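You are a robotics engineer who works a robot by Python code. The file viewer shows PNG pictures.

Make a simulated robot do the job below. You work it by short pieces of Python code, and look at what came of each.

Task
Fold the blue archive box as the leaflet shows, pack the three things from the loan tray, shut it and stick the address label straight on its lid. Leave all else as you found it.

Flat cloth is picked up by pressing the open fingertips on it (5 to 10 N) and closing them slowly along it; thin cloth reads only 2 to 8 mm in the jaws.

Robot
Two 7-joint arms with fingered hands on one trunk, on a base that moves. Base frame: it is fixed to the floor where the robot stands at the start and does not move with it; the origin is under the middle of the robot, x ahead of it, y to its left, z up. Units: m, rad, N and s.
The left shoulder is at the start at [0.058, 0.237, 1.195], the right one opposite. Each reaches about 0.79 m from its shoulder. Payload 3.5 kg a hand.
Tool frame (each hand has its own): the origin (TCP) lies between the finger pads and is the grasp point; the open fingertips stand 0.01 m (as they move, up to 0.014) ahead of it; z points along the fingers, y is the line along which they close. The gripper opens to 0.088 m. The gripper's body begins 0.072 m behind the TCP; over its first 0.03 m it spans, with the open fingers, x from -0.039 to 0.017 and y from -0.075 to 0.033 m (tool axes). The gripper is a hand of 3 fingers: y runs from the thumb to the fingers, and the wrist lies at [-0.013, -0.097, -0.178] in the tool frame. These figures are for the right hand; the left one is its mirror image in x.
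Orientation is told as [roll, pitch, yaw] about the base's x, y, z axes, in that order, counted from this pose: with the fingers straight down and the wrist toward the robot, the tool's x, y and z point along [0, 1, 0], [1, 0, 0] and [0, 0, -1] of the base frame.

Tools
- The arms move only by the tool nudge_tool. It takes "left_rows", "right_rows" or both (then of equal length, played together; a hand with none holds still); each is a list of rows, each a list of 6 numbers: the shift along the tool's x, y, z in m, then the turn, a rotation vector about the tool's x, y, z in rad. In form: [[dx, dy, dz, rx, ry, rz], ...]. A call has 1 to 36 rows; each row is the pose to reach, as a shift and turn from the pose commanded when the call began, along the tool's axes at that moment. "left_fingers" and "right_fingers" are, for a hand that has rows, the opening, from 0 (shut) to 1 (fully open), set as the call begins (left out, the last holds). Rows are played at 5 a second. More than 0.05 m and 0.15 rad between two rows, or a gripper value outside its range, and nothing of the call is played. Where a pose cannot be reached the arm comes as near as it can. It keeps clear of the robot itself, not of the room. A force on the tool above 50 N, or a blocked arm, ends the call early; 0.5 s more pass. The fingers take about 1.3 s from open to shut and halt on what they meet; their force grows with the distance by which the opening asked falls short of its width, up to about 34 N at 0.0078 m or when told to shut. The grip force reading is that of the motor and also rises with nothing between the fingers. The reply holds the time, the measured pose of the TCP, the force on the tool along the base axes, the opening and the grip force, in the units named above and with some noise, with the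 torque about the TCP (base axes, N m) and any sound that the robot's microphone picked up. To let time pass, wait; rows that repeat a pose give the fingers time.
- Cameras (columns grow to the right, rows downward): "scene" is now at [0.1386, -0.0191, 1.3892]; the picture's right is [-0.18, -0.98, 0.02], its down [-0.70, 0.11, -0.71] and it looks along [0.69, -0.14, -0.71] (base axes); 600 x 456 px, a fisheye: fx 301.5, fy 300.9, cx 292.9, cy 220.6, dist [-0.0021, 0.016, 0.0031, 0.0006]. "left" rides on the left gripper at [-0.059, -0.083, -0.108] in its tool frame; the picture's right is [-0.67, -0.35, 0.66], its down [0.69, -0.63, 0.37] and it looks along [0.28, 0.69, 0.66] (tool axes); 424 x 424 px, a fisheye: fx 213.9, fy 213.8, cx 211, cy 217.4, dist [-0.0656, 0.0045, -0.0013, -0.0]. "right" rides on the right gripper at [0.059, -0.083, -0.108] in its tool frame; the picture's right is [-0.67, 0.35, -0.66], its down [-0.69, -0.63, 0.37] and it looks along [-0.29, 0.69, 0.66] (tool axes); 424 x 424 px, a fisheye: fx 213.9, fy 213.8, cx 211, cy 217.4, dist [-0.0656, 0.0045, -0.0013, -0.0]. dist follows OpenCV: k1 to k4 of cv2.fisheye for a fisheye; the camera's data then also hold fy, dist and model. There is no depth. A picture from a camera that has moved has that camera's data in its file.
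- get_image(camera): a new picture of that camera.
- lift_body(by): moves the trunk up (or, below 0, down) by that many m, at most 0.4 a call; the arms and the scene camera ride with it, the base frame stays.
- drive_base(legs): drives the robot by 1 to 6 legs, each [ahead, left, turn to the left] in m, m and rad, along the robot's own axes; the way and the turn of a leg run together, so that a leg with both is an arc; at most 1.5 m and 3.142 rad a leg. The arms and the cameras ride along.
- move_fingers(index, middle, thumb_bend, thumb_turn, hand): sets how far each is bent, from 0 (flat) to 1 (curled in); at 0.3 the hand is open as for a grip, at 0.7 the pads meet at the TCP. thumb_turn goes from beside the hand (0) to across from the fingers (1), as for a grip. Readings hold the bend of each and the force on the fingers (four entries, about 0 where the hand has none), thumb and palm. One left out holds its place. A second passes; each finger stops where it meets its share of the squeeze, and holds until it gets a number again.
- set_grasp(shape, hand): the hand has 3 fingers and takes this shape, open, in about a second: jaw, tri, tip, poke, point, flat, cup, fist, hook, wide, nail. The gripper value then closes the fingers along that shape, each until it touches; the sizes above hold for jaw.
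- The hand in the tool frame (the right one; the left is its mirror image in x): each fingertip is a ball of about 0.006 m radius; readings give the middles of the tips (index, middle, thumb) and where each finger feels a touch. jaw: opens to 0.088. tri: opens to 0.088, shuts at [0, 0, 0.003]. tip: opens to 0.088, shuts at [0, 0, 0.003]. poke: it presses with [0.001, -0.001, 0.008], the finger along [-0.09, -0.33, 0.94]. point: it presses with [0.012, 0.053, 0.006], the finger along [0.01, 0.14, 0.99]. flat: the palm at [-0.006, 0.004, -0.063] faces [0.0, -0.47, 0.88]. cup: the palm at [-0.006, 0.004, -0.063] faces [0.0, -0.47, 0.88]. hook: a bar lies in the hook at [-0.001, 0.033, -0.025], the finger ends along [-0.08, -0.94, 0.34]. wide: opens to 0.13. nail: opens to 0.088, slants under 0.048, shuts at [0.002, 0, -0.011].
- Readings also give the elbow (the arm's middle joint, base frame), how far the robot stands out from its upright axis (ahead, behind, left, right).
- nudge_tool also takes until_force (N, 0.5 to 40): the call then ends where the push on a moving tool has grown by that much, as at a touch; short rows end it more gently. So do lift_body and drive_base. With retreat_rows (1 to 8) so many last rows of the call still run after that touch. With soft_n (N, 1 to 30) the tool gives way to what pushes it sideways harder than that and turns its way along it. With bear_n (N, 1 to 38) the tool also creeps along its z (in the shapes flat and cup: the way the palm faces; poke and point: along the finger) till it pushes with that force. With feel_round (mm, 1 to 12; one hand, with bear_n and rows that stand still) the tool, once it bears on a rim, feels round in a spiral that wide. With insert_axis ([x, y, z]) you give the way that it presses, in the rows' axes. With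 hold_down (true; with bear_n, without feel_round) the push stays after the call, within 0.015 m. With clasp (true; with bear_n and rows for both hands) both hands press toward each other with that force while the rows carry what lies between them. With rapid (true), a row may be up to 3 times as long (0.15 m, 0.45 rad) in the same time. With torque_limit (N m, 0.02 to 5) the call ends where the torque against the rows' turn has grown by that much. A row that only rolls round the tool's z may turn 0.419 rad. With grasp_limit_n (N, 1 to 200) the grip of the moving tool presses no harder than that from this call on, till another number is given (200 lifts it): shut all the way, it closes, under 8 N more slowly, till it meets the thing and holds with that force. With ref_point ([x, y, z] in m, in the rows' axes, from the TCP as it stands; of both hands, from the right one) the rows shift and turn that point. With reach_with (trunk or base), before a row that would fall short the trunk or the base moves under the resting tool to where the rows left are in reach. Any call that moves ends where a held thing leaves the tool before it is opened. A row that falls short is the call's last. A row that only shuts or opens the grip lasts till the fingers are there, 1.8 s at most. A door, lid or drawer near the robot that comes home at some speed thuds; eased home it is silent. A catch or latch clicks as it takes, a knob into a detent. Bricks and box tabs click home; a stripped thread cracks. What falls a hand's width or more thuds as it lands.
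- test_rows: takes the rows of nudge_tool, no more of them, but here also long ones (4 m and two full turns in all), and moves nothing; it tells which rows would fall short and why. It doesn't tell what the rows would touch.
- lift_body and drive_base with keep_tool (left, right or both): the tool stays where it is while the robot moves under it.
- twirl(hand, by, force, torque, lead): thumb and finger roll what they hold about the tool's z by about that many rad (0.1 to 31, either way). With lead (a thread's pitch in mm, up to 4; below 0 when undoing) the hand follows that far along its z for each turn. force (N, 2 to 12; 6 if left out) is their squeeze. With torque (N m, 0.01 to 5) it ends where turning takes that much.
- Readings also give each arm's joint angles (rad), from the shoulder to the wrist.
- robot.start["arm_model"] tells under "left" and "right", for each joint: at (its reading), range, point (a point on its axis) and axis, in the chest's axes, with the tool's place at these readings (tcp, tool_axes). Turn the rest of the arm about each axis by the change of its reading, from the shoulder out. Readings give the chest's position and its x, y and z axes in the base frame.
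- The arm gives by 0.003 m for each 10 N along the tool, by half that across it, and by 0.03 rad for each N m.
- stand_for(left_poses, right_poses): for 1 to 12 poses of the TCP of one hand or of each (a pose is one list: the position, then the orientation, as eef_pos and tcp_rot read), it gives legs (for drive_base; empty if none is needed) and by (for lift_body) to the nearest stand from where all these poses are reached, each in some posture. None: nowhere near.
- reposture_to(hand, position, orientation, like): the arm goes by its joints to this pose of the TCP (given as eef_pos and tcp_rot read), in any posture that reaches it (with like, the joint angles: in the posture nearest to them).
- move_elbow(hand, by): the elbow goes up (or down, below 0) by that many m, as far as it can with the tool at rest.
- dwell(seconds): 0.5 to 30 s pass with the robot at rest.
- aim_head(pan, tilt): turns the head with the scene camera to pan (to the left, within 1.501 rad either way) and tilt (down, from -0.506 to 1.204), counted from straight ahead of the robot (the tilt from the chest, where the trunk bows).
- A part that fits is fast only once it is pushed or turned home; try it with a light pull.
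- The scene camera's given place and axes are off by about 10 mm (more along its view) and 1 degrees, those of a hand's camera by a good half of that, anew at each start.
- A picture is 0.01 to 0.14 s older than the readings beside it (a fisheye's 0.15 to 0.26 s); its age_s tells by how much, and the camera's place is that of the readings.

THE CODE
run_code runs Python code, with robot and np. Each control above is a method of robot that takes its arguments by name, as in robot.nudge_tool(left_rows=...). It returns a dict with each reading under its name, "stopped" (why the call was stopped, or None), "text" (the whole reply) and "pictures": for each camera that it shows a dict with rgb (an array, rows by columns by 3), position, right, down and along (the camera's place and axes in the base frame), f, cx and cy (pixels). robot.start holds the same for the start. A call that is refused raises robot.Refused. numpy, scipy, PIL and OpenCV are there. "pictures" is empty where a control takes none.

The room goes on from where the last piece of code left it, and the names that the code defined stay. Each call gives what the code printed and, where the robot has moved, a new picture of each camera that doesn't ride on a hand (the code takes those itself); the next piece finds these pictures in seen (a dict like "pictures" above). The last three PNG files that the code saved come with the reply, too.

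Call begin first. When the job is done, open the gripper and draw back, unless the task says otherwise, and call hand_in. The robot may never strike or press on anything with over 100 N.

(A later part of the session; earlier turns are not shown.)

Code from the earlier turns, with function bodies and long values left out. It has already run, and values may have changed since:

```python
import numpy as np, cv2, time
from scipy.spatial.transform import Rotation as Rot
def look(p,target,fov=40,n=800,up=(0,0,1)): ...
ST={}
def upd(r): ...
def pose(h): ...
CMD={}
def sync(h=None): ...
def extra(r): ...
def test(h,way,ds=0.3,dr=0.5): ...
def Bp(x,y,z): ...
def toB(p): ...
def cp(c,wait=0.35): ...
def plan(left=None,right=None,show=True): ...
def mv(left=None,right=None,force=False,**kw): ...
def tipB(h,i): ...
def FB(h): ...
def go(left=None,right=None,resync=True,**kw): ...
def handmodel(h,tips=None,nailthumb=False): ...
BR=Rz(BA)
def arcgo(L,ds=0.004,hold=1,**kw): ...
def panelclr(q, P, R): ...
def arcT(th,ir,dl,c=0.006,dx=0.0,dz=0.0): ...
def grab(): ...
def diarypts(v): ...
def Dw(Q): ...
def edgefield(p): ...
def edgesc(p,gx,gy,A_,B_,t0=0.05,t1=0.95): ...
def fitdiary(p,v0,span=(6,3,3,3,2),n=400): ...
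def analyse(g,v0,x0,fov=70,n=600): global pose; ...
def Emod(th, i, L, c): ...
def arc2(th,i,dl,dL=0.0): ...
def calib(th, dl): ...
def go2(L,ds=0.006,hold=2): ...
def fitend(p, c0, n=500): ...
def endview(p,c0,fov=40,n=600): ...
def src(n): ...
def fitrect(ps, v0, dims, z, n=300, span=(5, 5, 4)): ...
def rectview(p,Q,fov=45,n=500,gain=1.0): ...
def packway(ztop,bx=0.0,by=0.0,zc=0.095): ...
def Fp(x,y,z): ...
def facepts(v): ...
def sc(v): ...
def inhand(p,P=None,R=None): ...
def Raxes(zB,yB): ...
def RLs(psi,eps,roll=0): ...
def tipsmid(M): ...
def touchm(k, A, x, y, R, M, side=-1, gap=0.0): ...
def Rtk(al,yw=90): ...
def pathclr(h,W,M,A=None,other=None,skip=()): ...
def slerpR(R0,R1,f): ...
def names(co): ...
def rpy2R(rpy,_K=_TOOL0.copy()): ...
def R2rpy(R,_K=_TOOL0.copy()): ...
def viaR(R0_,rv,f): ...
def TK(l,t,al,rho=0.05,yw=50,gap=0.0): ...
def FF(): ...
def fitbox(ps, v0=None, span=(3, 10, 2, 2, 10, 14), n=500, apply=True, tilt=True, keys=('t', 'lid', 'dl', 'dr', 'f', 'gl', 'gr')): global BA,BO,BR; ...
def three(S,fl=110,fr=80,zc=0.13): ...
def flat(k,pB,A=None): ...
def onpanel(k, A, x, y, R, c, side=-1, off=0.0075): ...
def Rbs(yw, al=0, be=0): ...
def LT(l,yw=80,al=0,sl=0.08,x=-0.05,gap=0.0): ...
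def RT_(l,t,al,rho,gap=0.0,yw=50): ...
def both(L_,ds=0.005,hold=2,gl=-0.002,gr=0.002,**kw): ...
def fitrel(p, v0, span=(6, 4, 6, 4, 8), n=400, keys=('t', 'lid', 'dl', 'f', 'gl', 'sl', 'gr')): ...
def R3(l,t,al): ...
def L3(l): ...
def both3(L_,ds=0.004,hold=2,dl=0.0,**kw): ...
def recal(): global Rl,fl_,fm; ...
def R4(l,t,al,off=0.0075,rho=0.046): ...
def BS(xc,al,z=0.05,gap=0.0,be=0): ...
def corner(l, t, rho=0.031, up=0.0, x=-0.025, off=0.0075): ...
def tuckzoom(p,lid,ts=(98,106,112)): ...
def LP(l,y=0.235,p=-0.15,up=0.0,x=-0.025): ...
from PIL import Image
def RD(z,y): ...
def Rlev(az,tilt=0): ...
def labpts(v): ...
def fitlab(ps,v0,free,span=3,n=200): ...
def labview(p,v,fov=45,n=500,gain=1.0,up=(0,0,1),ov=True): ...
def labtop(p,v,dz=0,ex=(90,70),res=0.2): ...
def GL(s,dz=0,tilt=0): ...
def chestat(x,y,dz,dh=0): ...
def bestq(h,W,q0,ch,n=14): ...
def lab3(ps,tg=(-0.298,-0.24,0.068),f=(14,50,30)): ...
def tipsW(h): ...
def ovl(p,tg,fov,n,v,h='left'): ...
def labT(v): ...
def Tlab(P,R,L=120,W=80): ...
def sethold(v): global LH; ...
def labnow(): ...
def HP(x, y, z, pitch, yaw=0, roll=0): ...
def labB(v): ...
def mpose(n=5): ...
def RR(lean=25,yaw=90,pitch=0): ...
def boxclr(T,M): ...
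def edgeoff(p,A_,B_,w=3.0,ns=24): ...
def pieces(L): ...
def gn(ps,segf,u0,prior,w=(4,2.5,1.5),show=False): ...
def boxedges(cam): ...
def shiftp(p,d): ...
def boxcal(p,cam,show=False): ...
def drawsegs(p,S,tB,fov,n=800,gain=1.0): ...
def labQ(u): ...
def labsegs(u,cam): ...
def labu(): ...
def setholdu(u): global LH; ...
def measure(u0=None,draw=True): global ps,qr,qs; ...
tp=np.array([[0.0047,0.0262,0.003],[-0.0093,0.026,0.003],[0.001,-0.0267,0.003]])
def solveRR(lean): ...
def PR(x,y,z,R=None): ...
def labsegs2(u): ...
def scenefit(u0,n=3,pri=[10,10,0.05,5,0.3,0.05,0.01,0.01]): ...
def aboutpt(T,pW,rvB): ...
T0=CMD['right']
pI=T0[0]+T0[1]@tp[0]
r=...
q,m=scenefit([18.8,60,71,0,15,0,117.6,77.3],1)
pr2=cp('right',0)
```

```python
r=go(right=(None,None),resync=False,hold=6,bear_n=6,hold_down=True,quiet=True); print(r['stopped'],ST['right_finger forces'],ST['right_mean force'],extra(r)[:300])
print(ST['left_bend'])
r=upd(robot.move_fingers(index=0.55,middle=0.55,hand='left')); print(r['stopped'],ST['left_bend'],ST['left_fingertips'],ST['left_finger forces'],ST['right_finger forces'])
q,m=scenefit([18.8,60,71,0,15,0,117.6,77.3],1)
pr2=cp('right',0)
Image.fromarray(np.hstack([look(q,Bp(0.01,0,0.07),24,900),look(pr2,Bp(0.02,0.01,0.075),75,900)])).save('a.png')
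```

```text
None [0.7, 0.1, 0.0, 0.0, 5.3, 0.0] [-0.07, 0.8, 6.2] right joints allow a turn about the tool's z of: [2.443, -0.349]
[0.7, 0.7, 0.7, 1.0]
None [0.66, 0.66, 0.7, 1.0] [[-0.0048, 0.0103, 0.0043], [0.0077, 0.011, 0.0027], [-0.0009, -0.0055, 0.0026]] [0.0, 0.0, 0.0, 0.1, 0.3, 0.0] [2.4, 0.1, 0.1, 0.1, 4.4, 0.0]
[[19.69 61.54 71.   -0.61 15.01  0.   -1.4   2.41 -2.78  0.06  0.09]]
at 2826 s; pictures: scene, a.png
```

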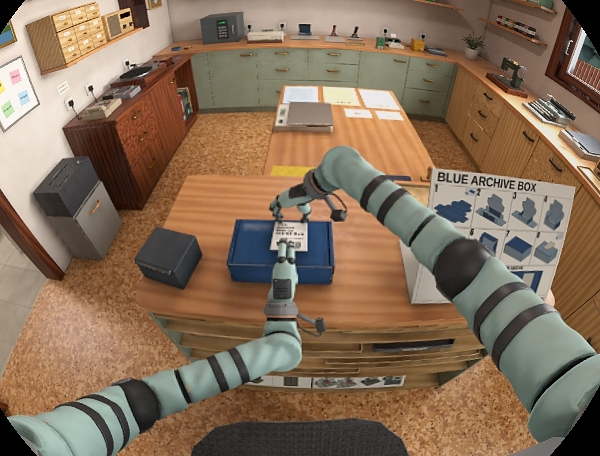

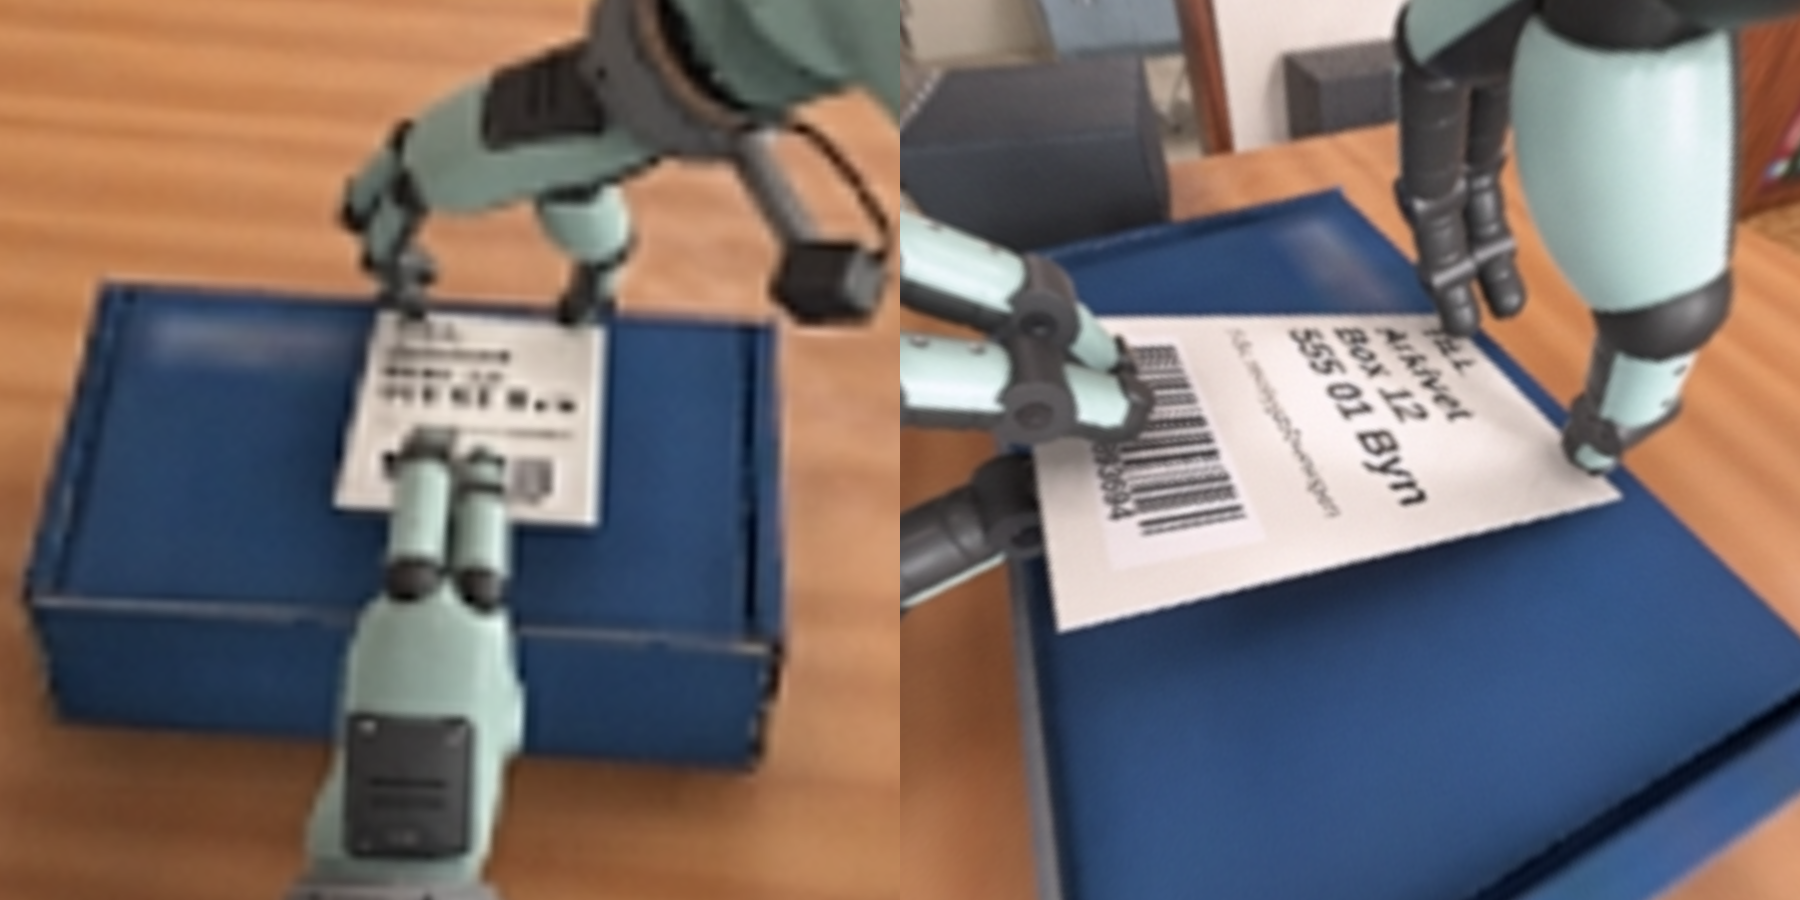

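```python
r=upd(robot.move_fingers(index=0.5,middle=0.5,hand='left')); print(ST['left_bend'],ST['left_finger forces'],ST['right_finger forces'])
P0,R0L=CMD['left']
def Lsh(dy,dz): return (P0+BR@np.array([0,dy,dz]),R0L)
for dy,dz in ((-0.004,-0.003),(-0.009,-0.005),(-0.014,-0.006)):
    r=go(left=Lsh(dy,dz),resync=False,ds=0.0015,quiet=True,hold=1); print(dy,r['stopped'],tipB('left',2).round(4),ST['left_finger forces'],ST['right_finger forces'])
    if max(ST['left_finger forces'])>2: break
q,m=scenefit([18.8,60,71,0,11,0,117.6,77.3],1,pri=[10,0.3,0.05,5,5,0.05,0.01,0.01])
pr2=cp('right',0)
Image.fromarray(np.hstack([look(q,Bp(0.01,0,0.07),24,900),look(pr2,Bp(0.02,0.01,0.075),75,900)])).save('a.png')
```

```text
[0.59, 0.55, 0.71, 1.0] [0.0, 0.0, 0.0, 0.0, 0.2, 0.0] [0.7, 0.0, 0.1, 0.0, 6.0, 0.0]
-0.004 None [ 0.0166 -0.0435  0.0866] [0.0, 0.0, 0.0, 0.1, 0.4, 0.0] [5.0, 0.0, 0.1, 0.0, 0.5, 0.0]
-0.009 None [ 0.0163 -0.0474  0.0848] [0.1, 0.1, 0.0, 0.0, 0.1, 0.0] [0.0, 0.0, 0.0, 0.0, 4.5, 0.0]
-0.014 None [ 0.0166 -0.0526  0.0836] [0.0, 0.1, 0.0, 0.0, 0.3, 0.0] [0.9, 0.0, 0.0, 0.0, 6.5, 0.0]
[[19.55 60.01 71.   -0.14 10.16 -0.   -1.31  2.28 -2.23  0.15  0.11]]
at 2831 s; pictures: scene, a.png
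```

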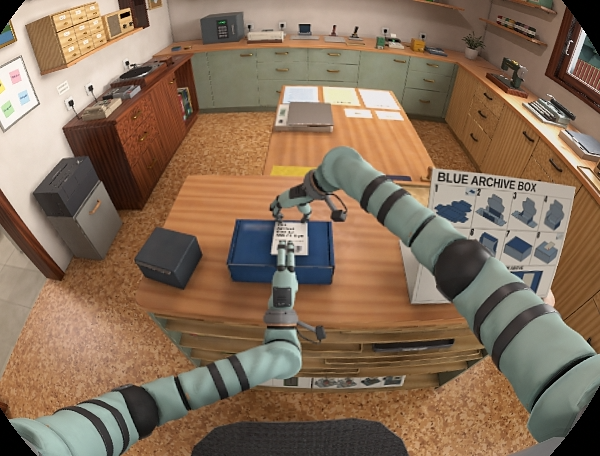

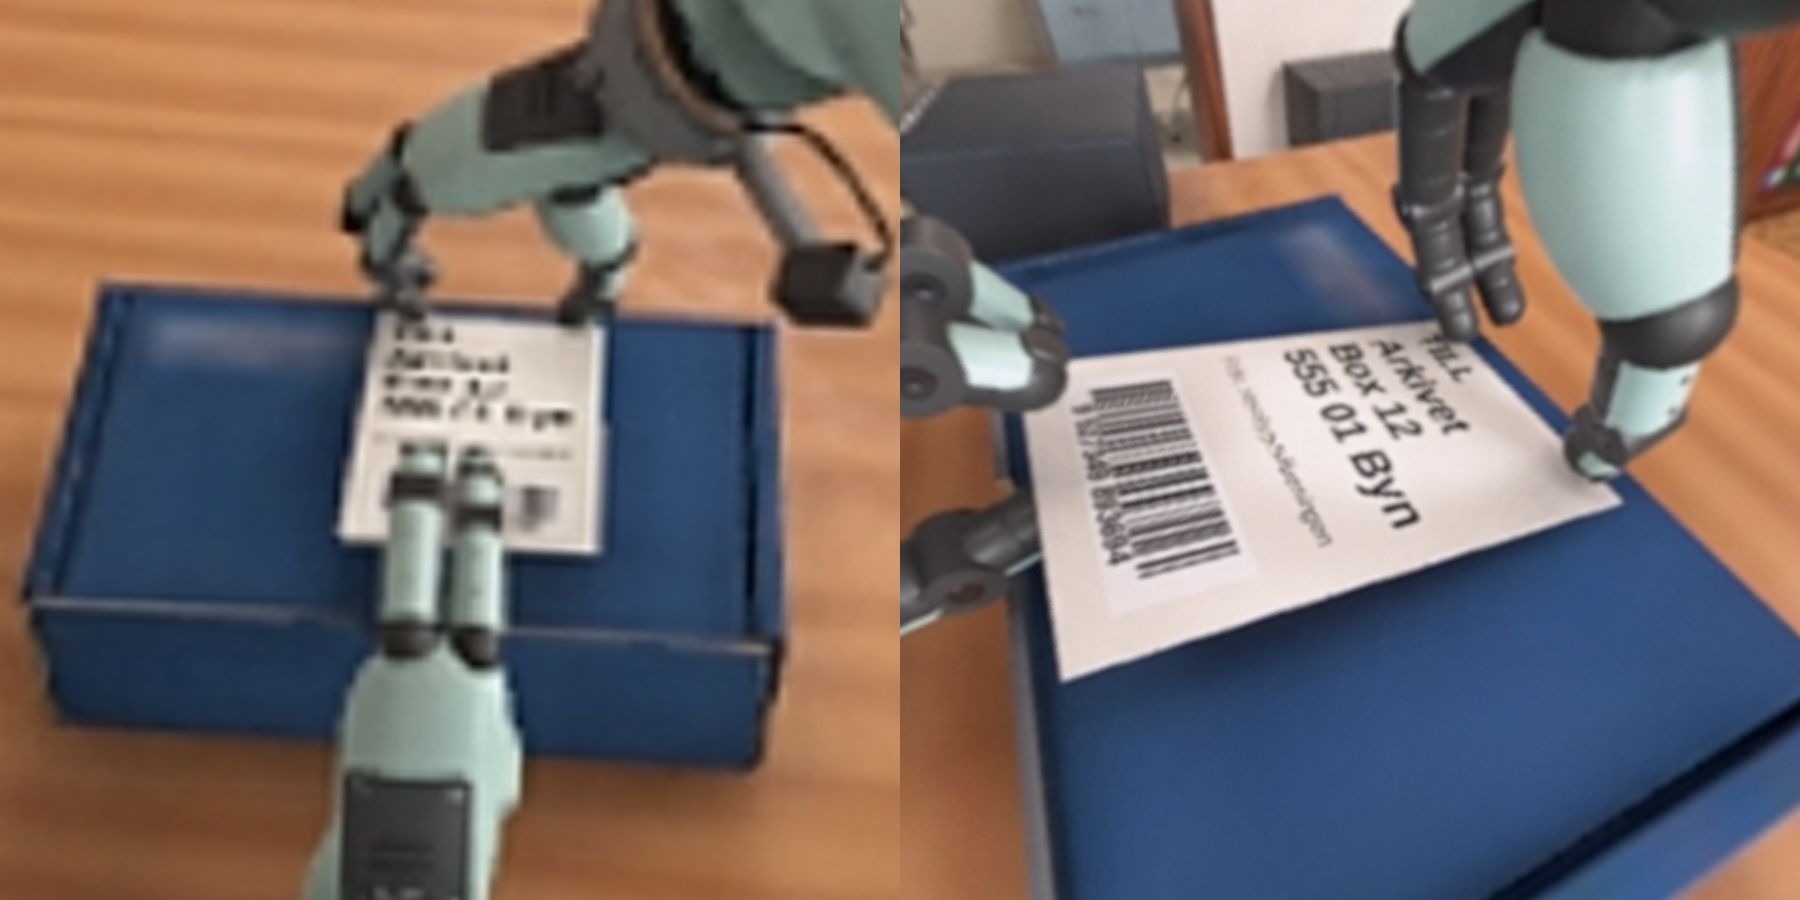

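```python
for dy,dz in ((-0.019,-0.0075),(-0.024,-0.008),(-0.032,-0.008)):
    r=go(left=Lsh(dy,dz),resync=False,ds=0.0015,quiet=True,hold=1); print(dy,r['stopped'],tipB('left',2).round(4),ST['left_finger forces'],ST['right_finger forces'],extra(r)[:150])
    if max(ST['left_finger forces'])>2: break
q,m=scenefit([19.5,60,71,0,-2.5,0,117.6,77.3],1,pri=[10,5,0.05,5,0.2,0.05,0.01,0.01])
pr2=cp('right',0)
Image.fromarray(np.hstack([look(q,Bp(0.01,0,0.07),24,900),look(pr2,Bp(0.02,0.01,0.075),75,900)])).save('a.png')
```

```text
-0.019 None [ 0.0173 -0.0583  0.0804] [0.0, 0.0, 0.1, 0.0, 0.3, 0.0] [3.5, 0.0, 0.0, 0.0, 1.8, 0.0] left joints allow a turn about the tool's z of: [2.443, -1.047]
-0.024 None [ 0.0177 -0.0623  0.0821] [0.0, 0.0, 0.1, 0.0, 0.0, 0.0] [0.2, 0.0, 0.1, 0.0, 6.6, 0.0] left joints allow a turn about the tool's z of: [2.443, -1.047]
-0.032 None [ 0.0183 -0.0712  0.0826] [0.0, 0.1, 0.0, 0.1, 0.0, 0.0] [0.7, 0.1, 0.0, 0.1, 3.2, 0.1] left joints allow a turn about the tool's z of: [2.443, -1.047]
[[19.4  59.52 71.    0.1  -2.52 -0.   -1.2   2.08 -2.36  0.09  0.14]]
at 2835 s; pictures: scene, a.png
```

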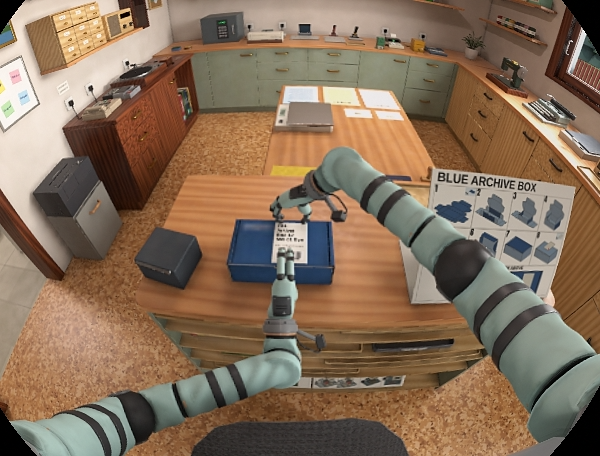

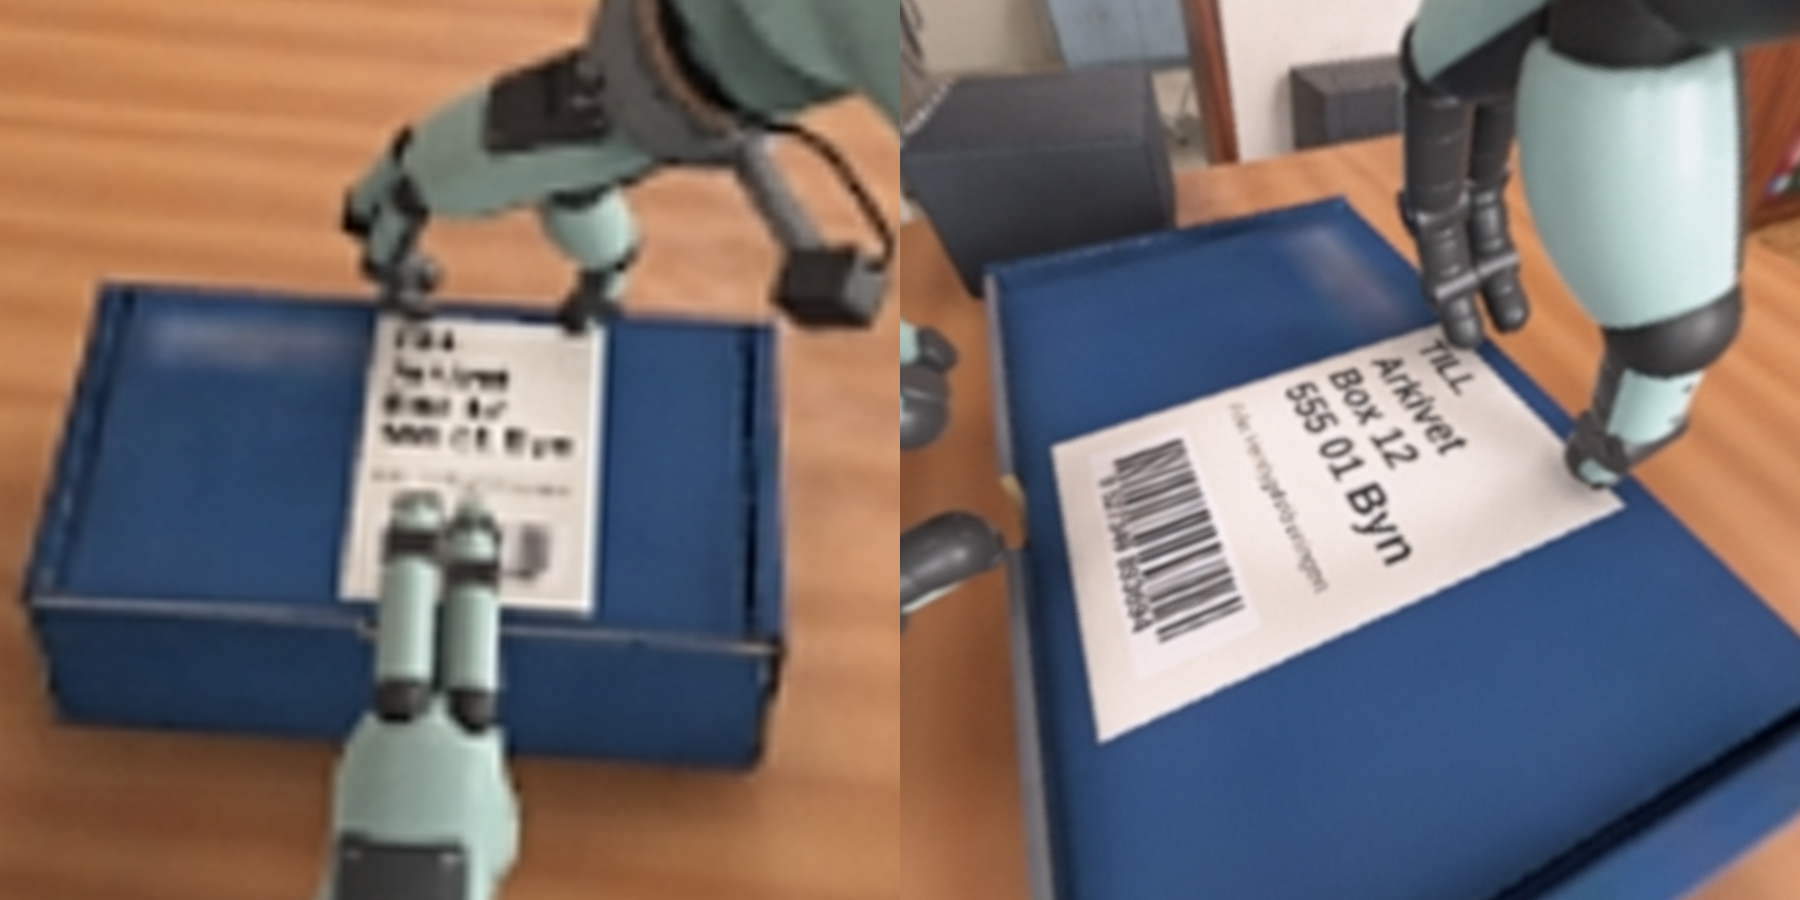

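```python
r=go(left=[Lsh(-0.06,0.01),(Bp(-0.02,-0.15,0.15),R0L)],resync=False,quiet=True); print(r['stopped'],ST['right_finger forces'])
r=mv(left=(Bp(-0.17,-0.17,0.19),Rlev(80,25)),lf=0.6,quiet=True); print(r['stopped'],ST['right_finger forces'],ST['left_bend'])
r=go(right=(None,None),resync=False,hold=8,bear_n=9,quiet=True); print(r['stopped'],ST['right_finger forces'],ST['right_mean force'],extra(r)[:300])
sync()
r=go(right=(pose('right')[0]+[0,0,0.008],pose('right')[1]),ds=0.003,quiet=True); print(ST['right_finger forces'])
q,m=scenefit([19.5,60,71,0,-2.5,0,117.6,77.3],1,pri=[10,5,0.05,5,0.2,0.05,0.01,0.01])
Image.fromarray(look(q,Bp(0.01,0,0.07),24,900)).save('a.png')
```

```text
None [0.1, 0.0, 0.0, 0.0, 7.2, 0.0]
None [0.0, 0.0, 0.0, 0.0, 6.5, 0.0] [0.46, 0.46, 0.47, 0.99]
None [0.0, 0.0, 0.0, 0.1, 7.8, 0.0] [1.2, -1.5, 8.33] right joints allow a turn about the tool's z of: [2.443, -0.349]
[0.0, 0.0, 0.0, 0.1, 0.1, 0.0]
[[20.13 59.29 71.    0.28 -2.47 -0.   -1.41  2.54 -2.87  0.02  0.26]]
at 2843 s; pictures: scene, a.png
```

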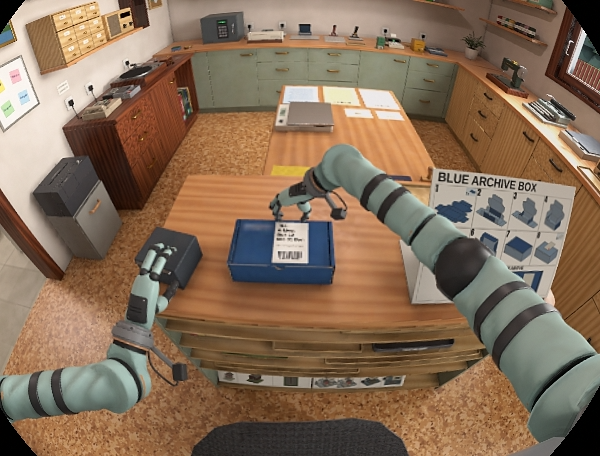

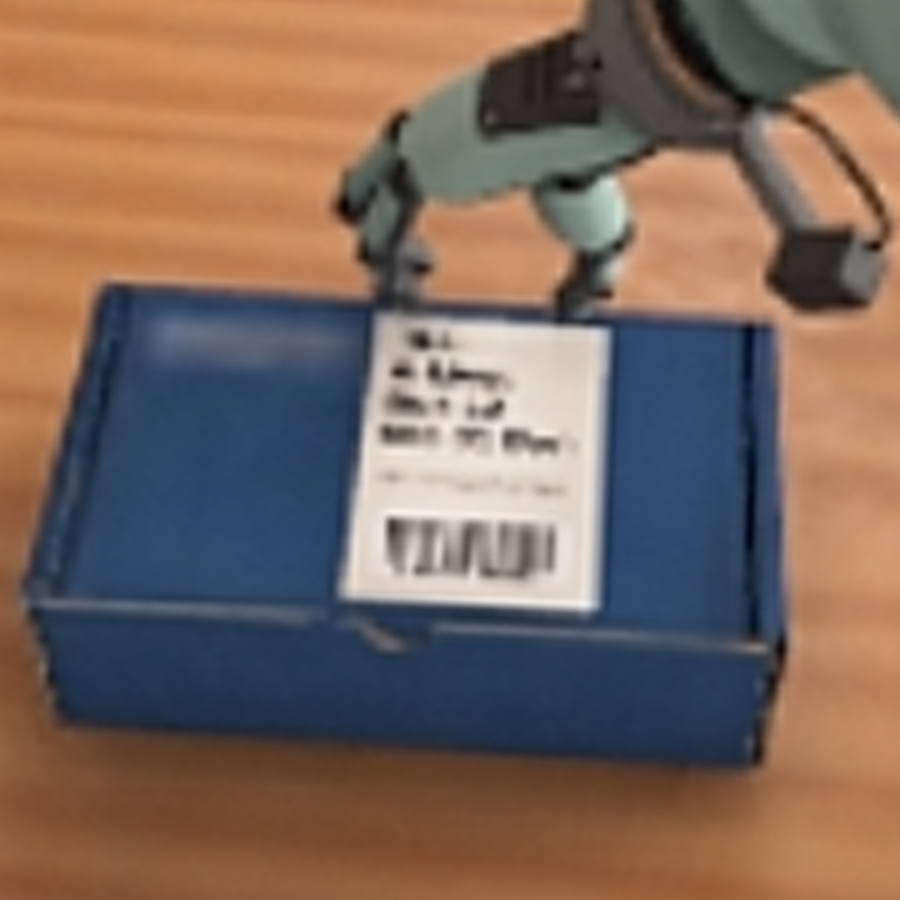

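```python
Rp=RR(6,75)
def zs(y): return 0.071-(0.062-y)*0.05
def PP(x,y,up): return (Bp(x,y,zs(y)+0.006+up)-Rp@np.array([0,0,0.003]),Rp)
r=mv(right=PP(0.02,0.03,0.018),rf=0.04,quiet=True,hold=4); print(ST['right_fingertips'])
def press(x,y,F=7):
    r=go(right=PP(x,y,0.008),ds=0.02,quiet=True)
    r=go(right=PP(x,y,0.0025),resync=False,ds=0.003,quiet=True)
    r=go(right=(None,None),resync=False,hold=10,bear_n=F,quiet=True)
    e=[l for l in extra(r).split(' / ') if 'joints allow' not in l]
    print((x,y),r['stopped'],np.round(tipB('right',0)*1000,1),np.round(np.array(ST['right_finger forces'])[[0,1,4]],1),FB('right').round(1),e)
    p,R=pose('right'); r=go(right=(p+[0,0,0.009],R),ds=0.004,quiet=True)
for y in (0.003,0.045,0.024,-0.02,-0.043): press(0.02,y)
q,m=scenefit([19.5,60,71,0,-2.5,0,117.6,77.3],1,pri=[10,5,0.05,5,0.2,0.05,0.01,0.01])
pr2=cp('right',0)
Image.fromarray(np.hstack([look(q,Bp(0.01,0,0.07),24,900),look(pr2,Bp(0.02,0.0,0.07),80,900)])).save('a.png')
```

```text
[[0.0051, 0.0048, 0.003], [-0.01, 0.0078, 0.0026], [0.0002, -0.0089, 0.0026]]
(0.02, 0.003) None [15.1 -0.3 73.4] [7.7 0.  0.5] [-0.3 -0.9  7.5] []
(0.02, 0.045) None [10.1 44.  74.8] [5.6 0.  0.2] [-0.5  1.4  6.1] []
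(0.02, 0.024) None [10.9 22.8 74.1] [2.1 0.1 4.8] [1.2 0.  6.7] []
(0.02, -0.02) None [ 11.3 -22.5  74.1] [7.1 0.1 0. ] [-0.1 -1.9  6.9] []
(0.02, -0.043) None [ 11.3 -45.1  72.5] [5.8 0.  0.8] [0.  0.  6.7] []
[[19.66 58.31 71.   -0.28 -2.48 -0.    0.2  -0.45  2.43  0.3   0.42]]
at 2872 s; pictures: scene, a.png
```

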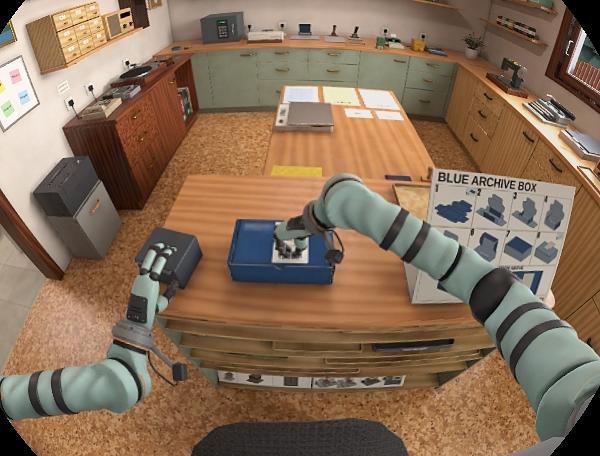

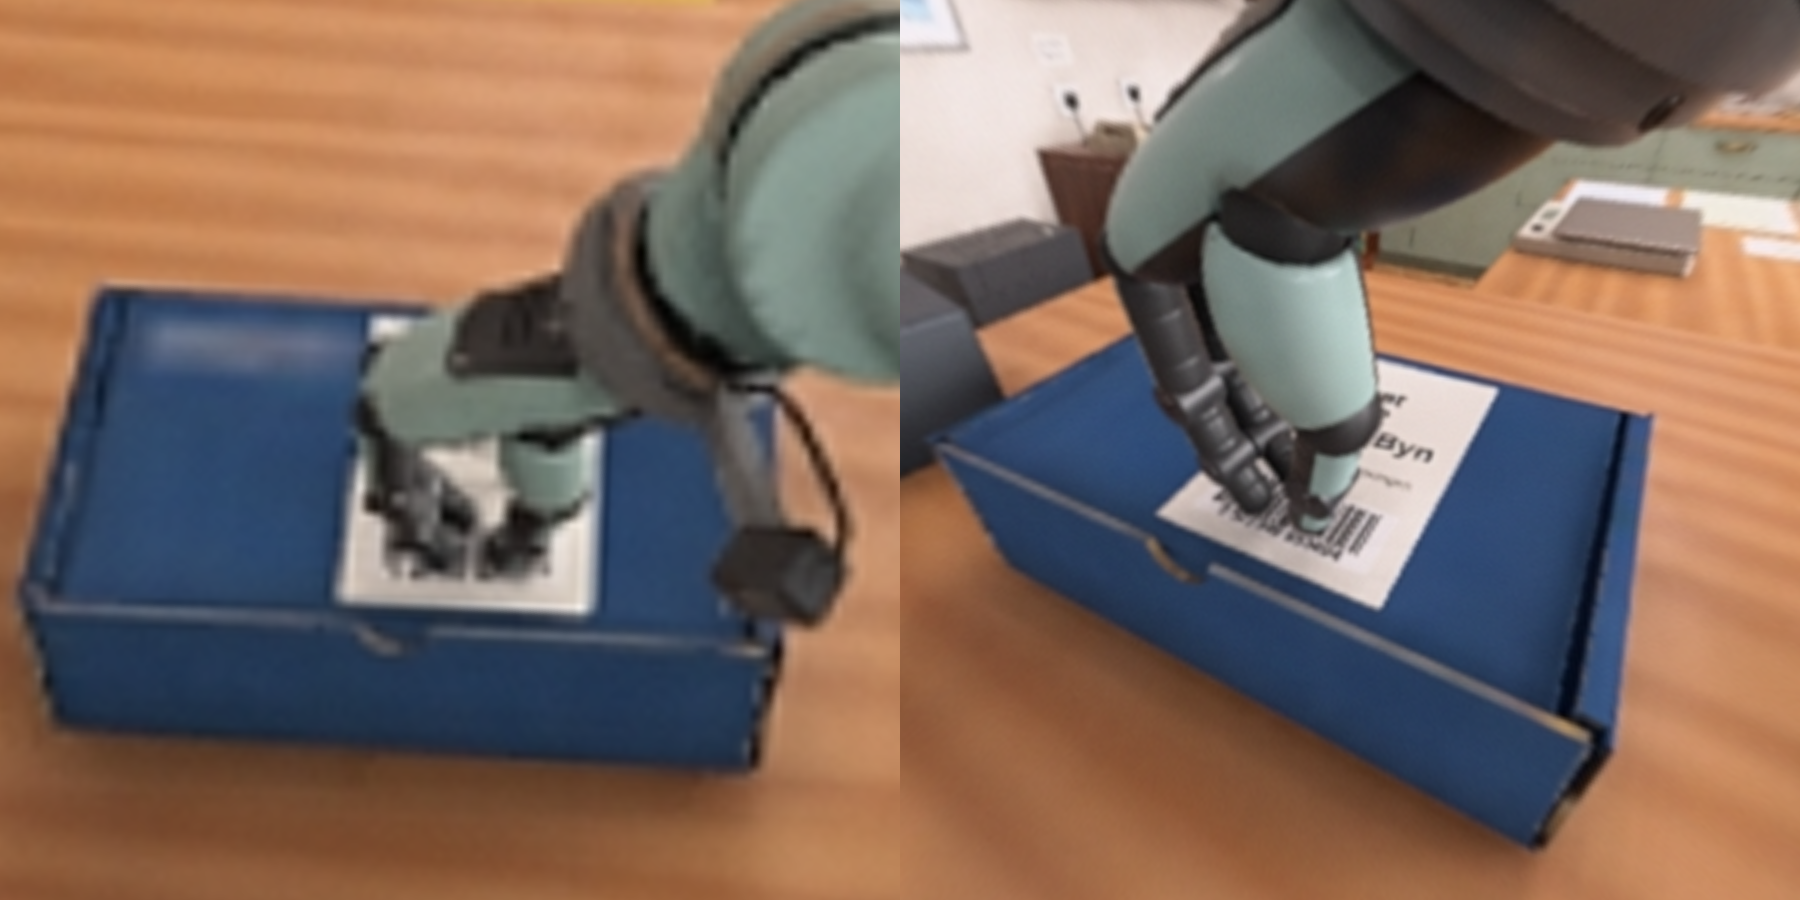

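```python
for x,ys in ((0.045,(-0.044,-0.015,0.018,0.05)),(-0.001,(0.05,0.018,-0.015,-0.044))):
    for y in ys: press(x,y,8)
r=mv(right=(Bp(0.03,0.055,0.135),RR(8,90)),quiet=True,hold=1)
u,ua,ub=measure(np.r_[19.6,60.5,70.8,0,-2.6,0,117.6,77.3])
```

```text
(0.045, -0.044) None [ 35.1 -46.5  72.4] [8.4 0.  0. ] [-1.2  1.2  9.5] []
(0.045, -0.015) None [ 37.2 -16.2  73.9] [8.2 0.  0.8] [ 1.6 -0.6  9.8] []
(0.045, 0.018) None [37.9 16.  74.7] [6.9 0.1 1.6] [0.8 0.1 8.3] []
(0.045, 0.05) None [38.4 48.6 75.3] [5.9 0.  1. ] [ 0.1 -1.5  5.7] []
(-0.001, 0.05) None [-10.6  46.6  75.1] [5.9 0.  1.4] [0.4 0.6 8.3] []
(-0.001, 0.018) None [-7.  13.4 74.9] [5.4 0.1 2.4] [ 0.3 -0.7  7.9] []
(-0.001, -0.015) None [-10.8 -18.6  74.2] [7.7 0.  0.7] [-0.3  1.   8.8] []
(-0.001, -0.044) None [ -9.1 -46.7  73.8] [8.2 0.  0. ] [-0.6  0.5  8.6] []
box [-1.5  2.5 -3.  -0. ] 0.49 [-1.1  1.7 -2.1  0.3] 0.73
both  [ 19.1  59.5  71.1   0.4  -1.7   1.9 117.3  77.3] 0.44
right [ 18.9  59.9  70.7   0.3  -1.3   2.1 117.3  77.3] 0.1
scene [ 20.   57.3  71.2   0.4  -1.3   0.6 117.3  77.3] 0.22
at 2915 s; pictures: scene, a.png
```

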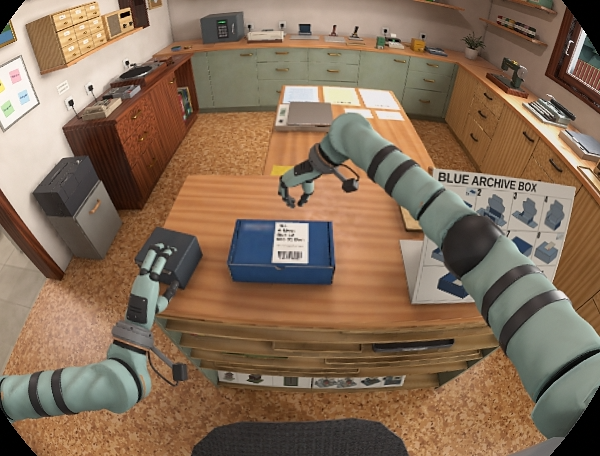

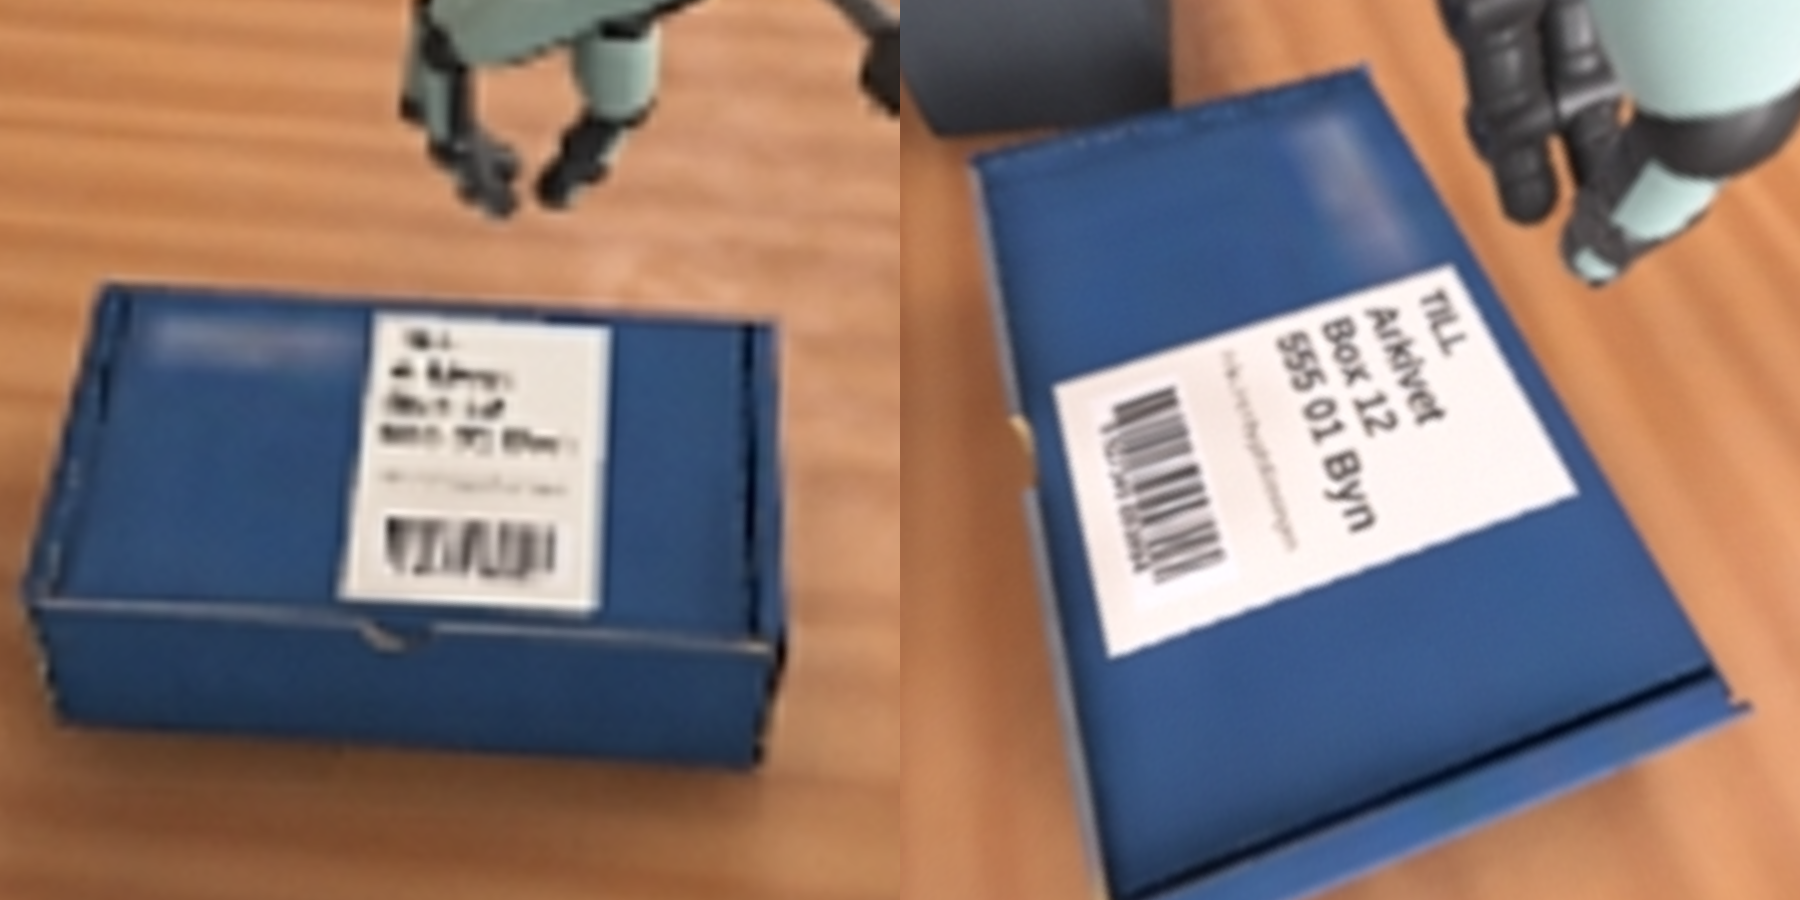

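```python
r=mv(right=PP(0.021,0.0,0.008),quiet=True)
r=go(right=PP(0.021,0.0,0.0025),resync=False,ds=0.003,quiet=True)
r=go(right=(None,None),resync=False,hold=10,bear_n=2.5,quiet=True); print(ST['right_finger forces'],tipB('right',0))
p,R=pose('right')
r=go(right=(p+BR@np.array([-0.004,0,0]),R),ds=0.0007,bear_n=2.5,quiet=True); print(ST['right_finger forces'],FB('right'),tipB('right',0))
p,R=pose('right'); r=go(right=(p+[0,0,0.009],R),ds=0.004,quiet=True)
r=mv(right=(Bp(0.03,0.055,0.135),RR(8,90)),quiet=True,hold=1)
u,ua,ub=measure(np.r_[19.6,60.5,70.8,0,-2.6,0,117.6,77.3])
```

```text
[1.4, 0.0, 0.0, 0.1, 0.1, 0.0] [ 0.0157 -0.0026  0.0735]
[2.5, 0.0, 0.0, 0.0, 0.0, 0.0] [ 1.103  -0.9815  2.6   ] [ 0.0125 -0.0041  0.074 ]
box [-1.3  2.2 -2.5  0.1] 0.5 [-0.5  0.9 -2.  -0. ] 0.71
both  [ 19.   59.6  71.5   0.3  -1.9   1.8 117.4  77.1] 0.54
right [ 18.7  60.   70.8   0.2  -1.4   1.9 117.4  77.1] 0.11
scene [ 20.1  56.6  71.7   0.4  -1.    0.5 117.4  77.1] 0.2
at 2923 s; pictures: scene, a.png
```

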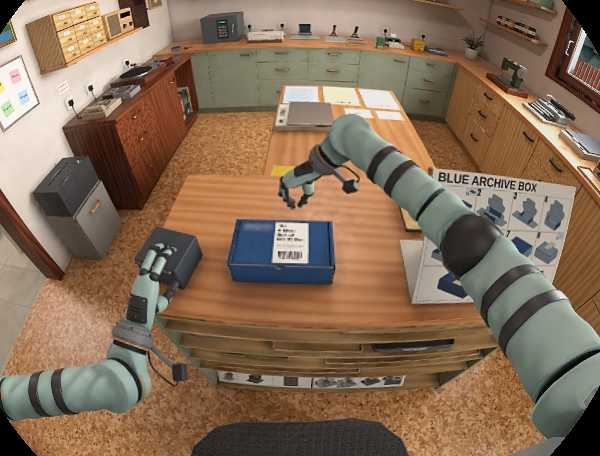

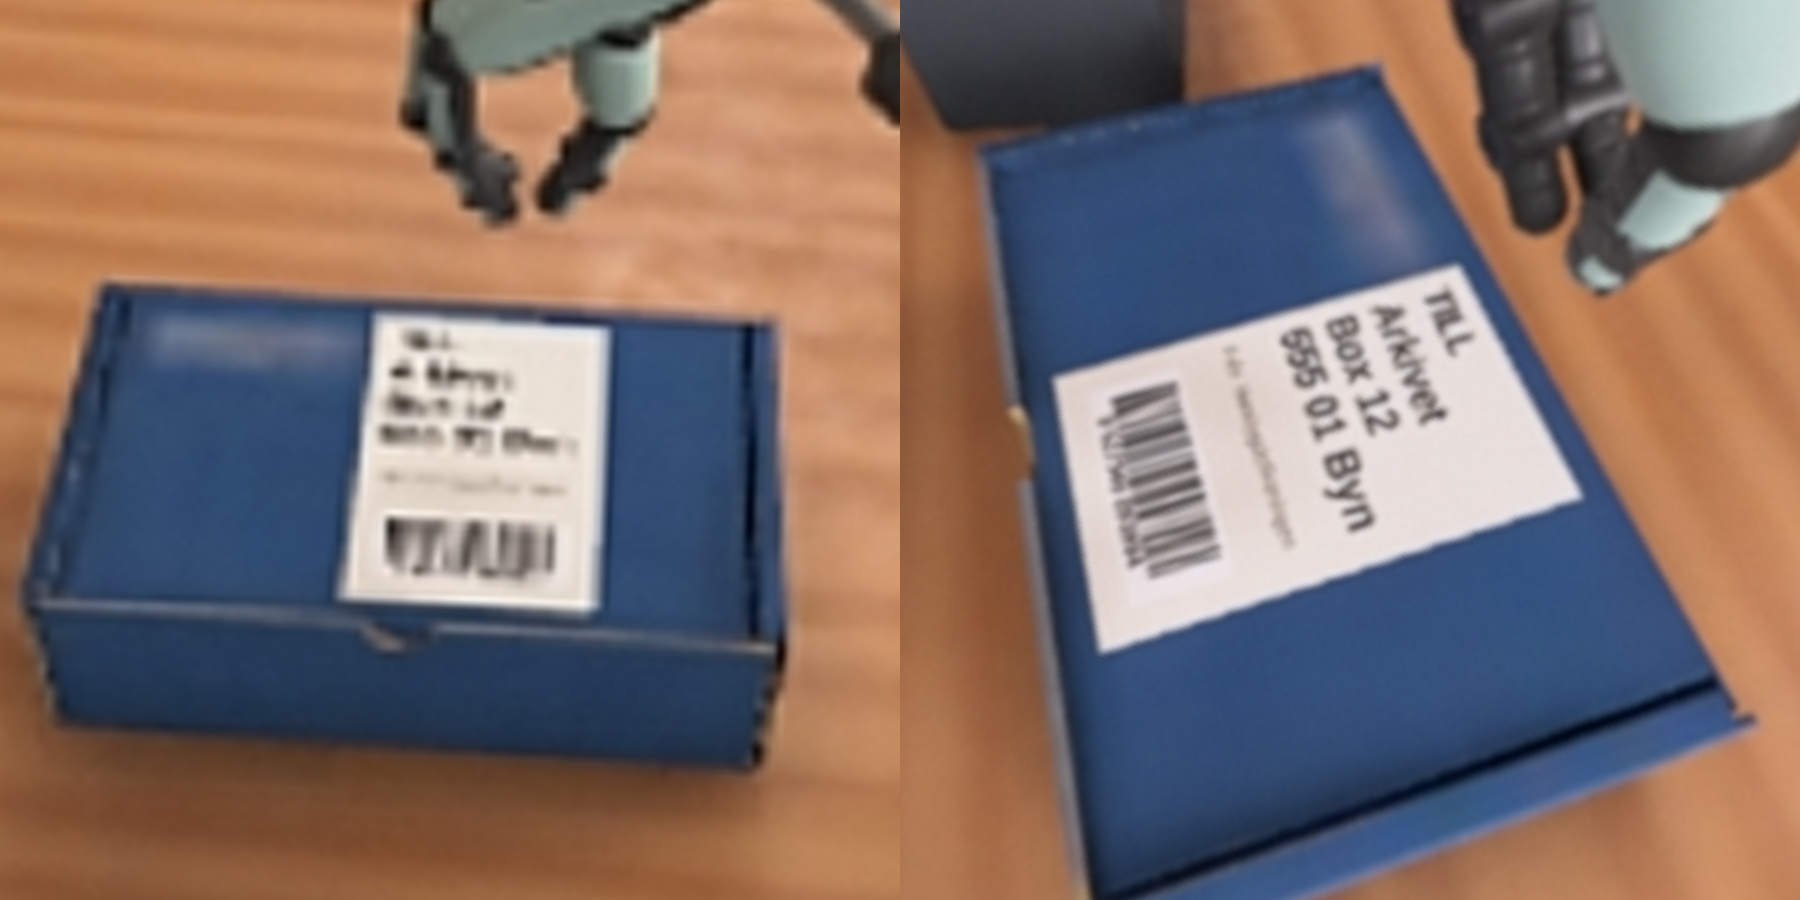

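```python
r=mv(right=(Bp(0.03,-0.06,0.17),RR(10,40)),rf=1.0,quiet=True,hold=4)
MR=handmodel('right'); tf=np.array(ST['right_fingertips']); print(tf)
def PD(x,y,up,tilt=50):
    R=Raxes([0,np.cos(np.radians(tilt)),-np.sin(np.radians(tilt))],[0,0,1]); return (Bp(x,y,zs(y)+0.006+up)-R@tf[:2].mean(0),R)
def boxclr2(T,M):
    m=~np.isin(M[2],['ix','md','ixtip','mdtip']); return boxclr(T,(M[0][m],M[1][m],M[2][m])),boxclr(T,(M[0][~m],M[1][~m],M[2][~m]))
for tilt in (60,55,50):
    print(tilt,boxclr2(PD(0.02,-0.03,0,tilt),MR))
W=[PD(0.02,-0.035,0.09,55),PD(0.02,-0.03,0.008,55)]
plan(right=W); print(test('right',W,0.03,0.14)[:200])
```

```text
[[ 0.0047  0.0491  0.0017]
 [-0.0091  0.05    0.0029]
 [-0.0003 -0.0501  0.0008]]
60 ((0.042, np.str_('thtip'), 0.018), (-0.0044, np.str_('mdtip'), 0.066))
55 ((0.0375, np.str_('thtip'), 0.01), (-0.0043, np.str_('mdtip'), 0.066))
50 ((0.0323, np.str_('thtip'), 0.003), (-0.0043, np.str_('mdtip'), 0.066))
right {'ik': 0.0, 'leaflet': 0.144, 'holder': 0.185, 'table': 0.085} q [ 0.77  0.32 -1.28  1.72  0.09 -1.83  2.14] elbow [ 0.31 -0.29  0.17]
arm-arm 0.104
every row is in reach
right fingertips at the last pose, as now bent (base frame): [[0.822, -0.113, 0.963], [0.836, -0.108, 0.963], [0.846, -0.191, 0.907]]
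at 2925 s; pictures: scene
```

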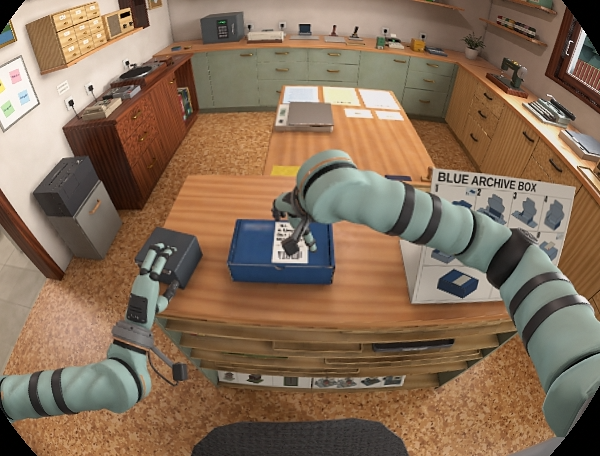

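```python
r=mv(right=W,until_force=3,quiet=True); print(r['stopped'])
for up in (0.004,0.003,0.002,0.001,0,-0.001,-0.002,-0.003):
    r=go(right=PD(0.02,-0.03,up,55),resync=False,ds=0.002,hold=2,quiet=True); ff=ST['right_finger forces']
    if ff[0]+ff[1]>2.2: break
print(up,ff,ST['right_touch'],tipB('right',0))
for dx in (-0.002,-0.004,-0.006):
    r=go(right=PD(0.02+dx,-0.03,up,55),resync=False,ds=0.0007,hold=2,quiet=True); print(dx,ST['right_finger forces'],(BR.T@np.array(ST['right_mean force'])).round(2),tipB('right',0))
r=go(right=PD(0.014,-0.03,0.012,55),resync=False,ds=0.004,quiet=True)
r=mv(right=[PD(0.014,-0.035,0.09,55),(Bp(0.03,-0.03,0.16),RR(10,50)),(Bp(0.03,0.055,0.135),RR(8,90))],quiet=True,hold=1)
u,ua,ub=measure(np.r_[19.6,60.5,70.8,0,-2.6,0,117.6,77.3])
```

```text
None
-0.002 [0.7, 2.7, 0.0, 0.0, 0.0, 0.1] [[0.0047, 0.0465, 0.0057], [-0.0088, 0.0487, 0.0072], None] [ 0.0147 -0.0308  0.0697]
-0.002 [6.0, 1.0, 0.0, 0.0, 0.1, 0.0] [1.   2.82 7.34] [ 0.0132 -0.0329  0.0702]
-0.004 [6.7, 0.0, 0.0, 0.0, 0.1, 0.0] [2.38 1.83 7.05] [ 0.0119 -0.0335  0.0697]
-0.006 [7.4, 0.0, 0.0, 0.1, 0.1, 0.1] [3.84 0.4  7.36] [ 0.0102 -0.0345  0.0703]
box [-1.7  2.6 -2.9  0. ] 0.36 [-0.9  1.4 -1.4  0.1] 0.75
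both  [ 19.   59.7  71.3   0.3  -1.8   1.8 117.4  77.2] 0.49
right [ 18.8  60.1  70.7   0.3  -1.2   2.  117.4  77.2] 0.05
scene [ 20.1  57.1  71.5   0.4  -1.3   0.6 117.4  77.2] 0.2
at 2948 s; pictures: scene, a.png
```

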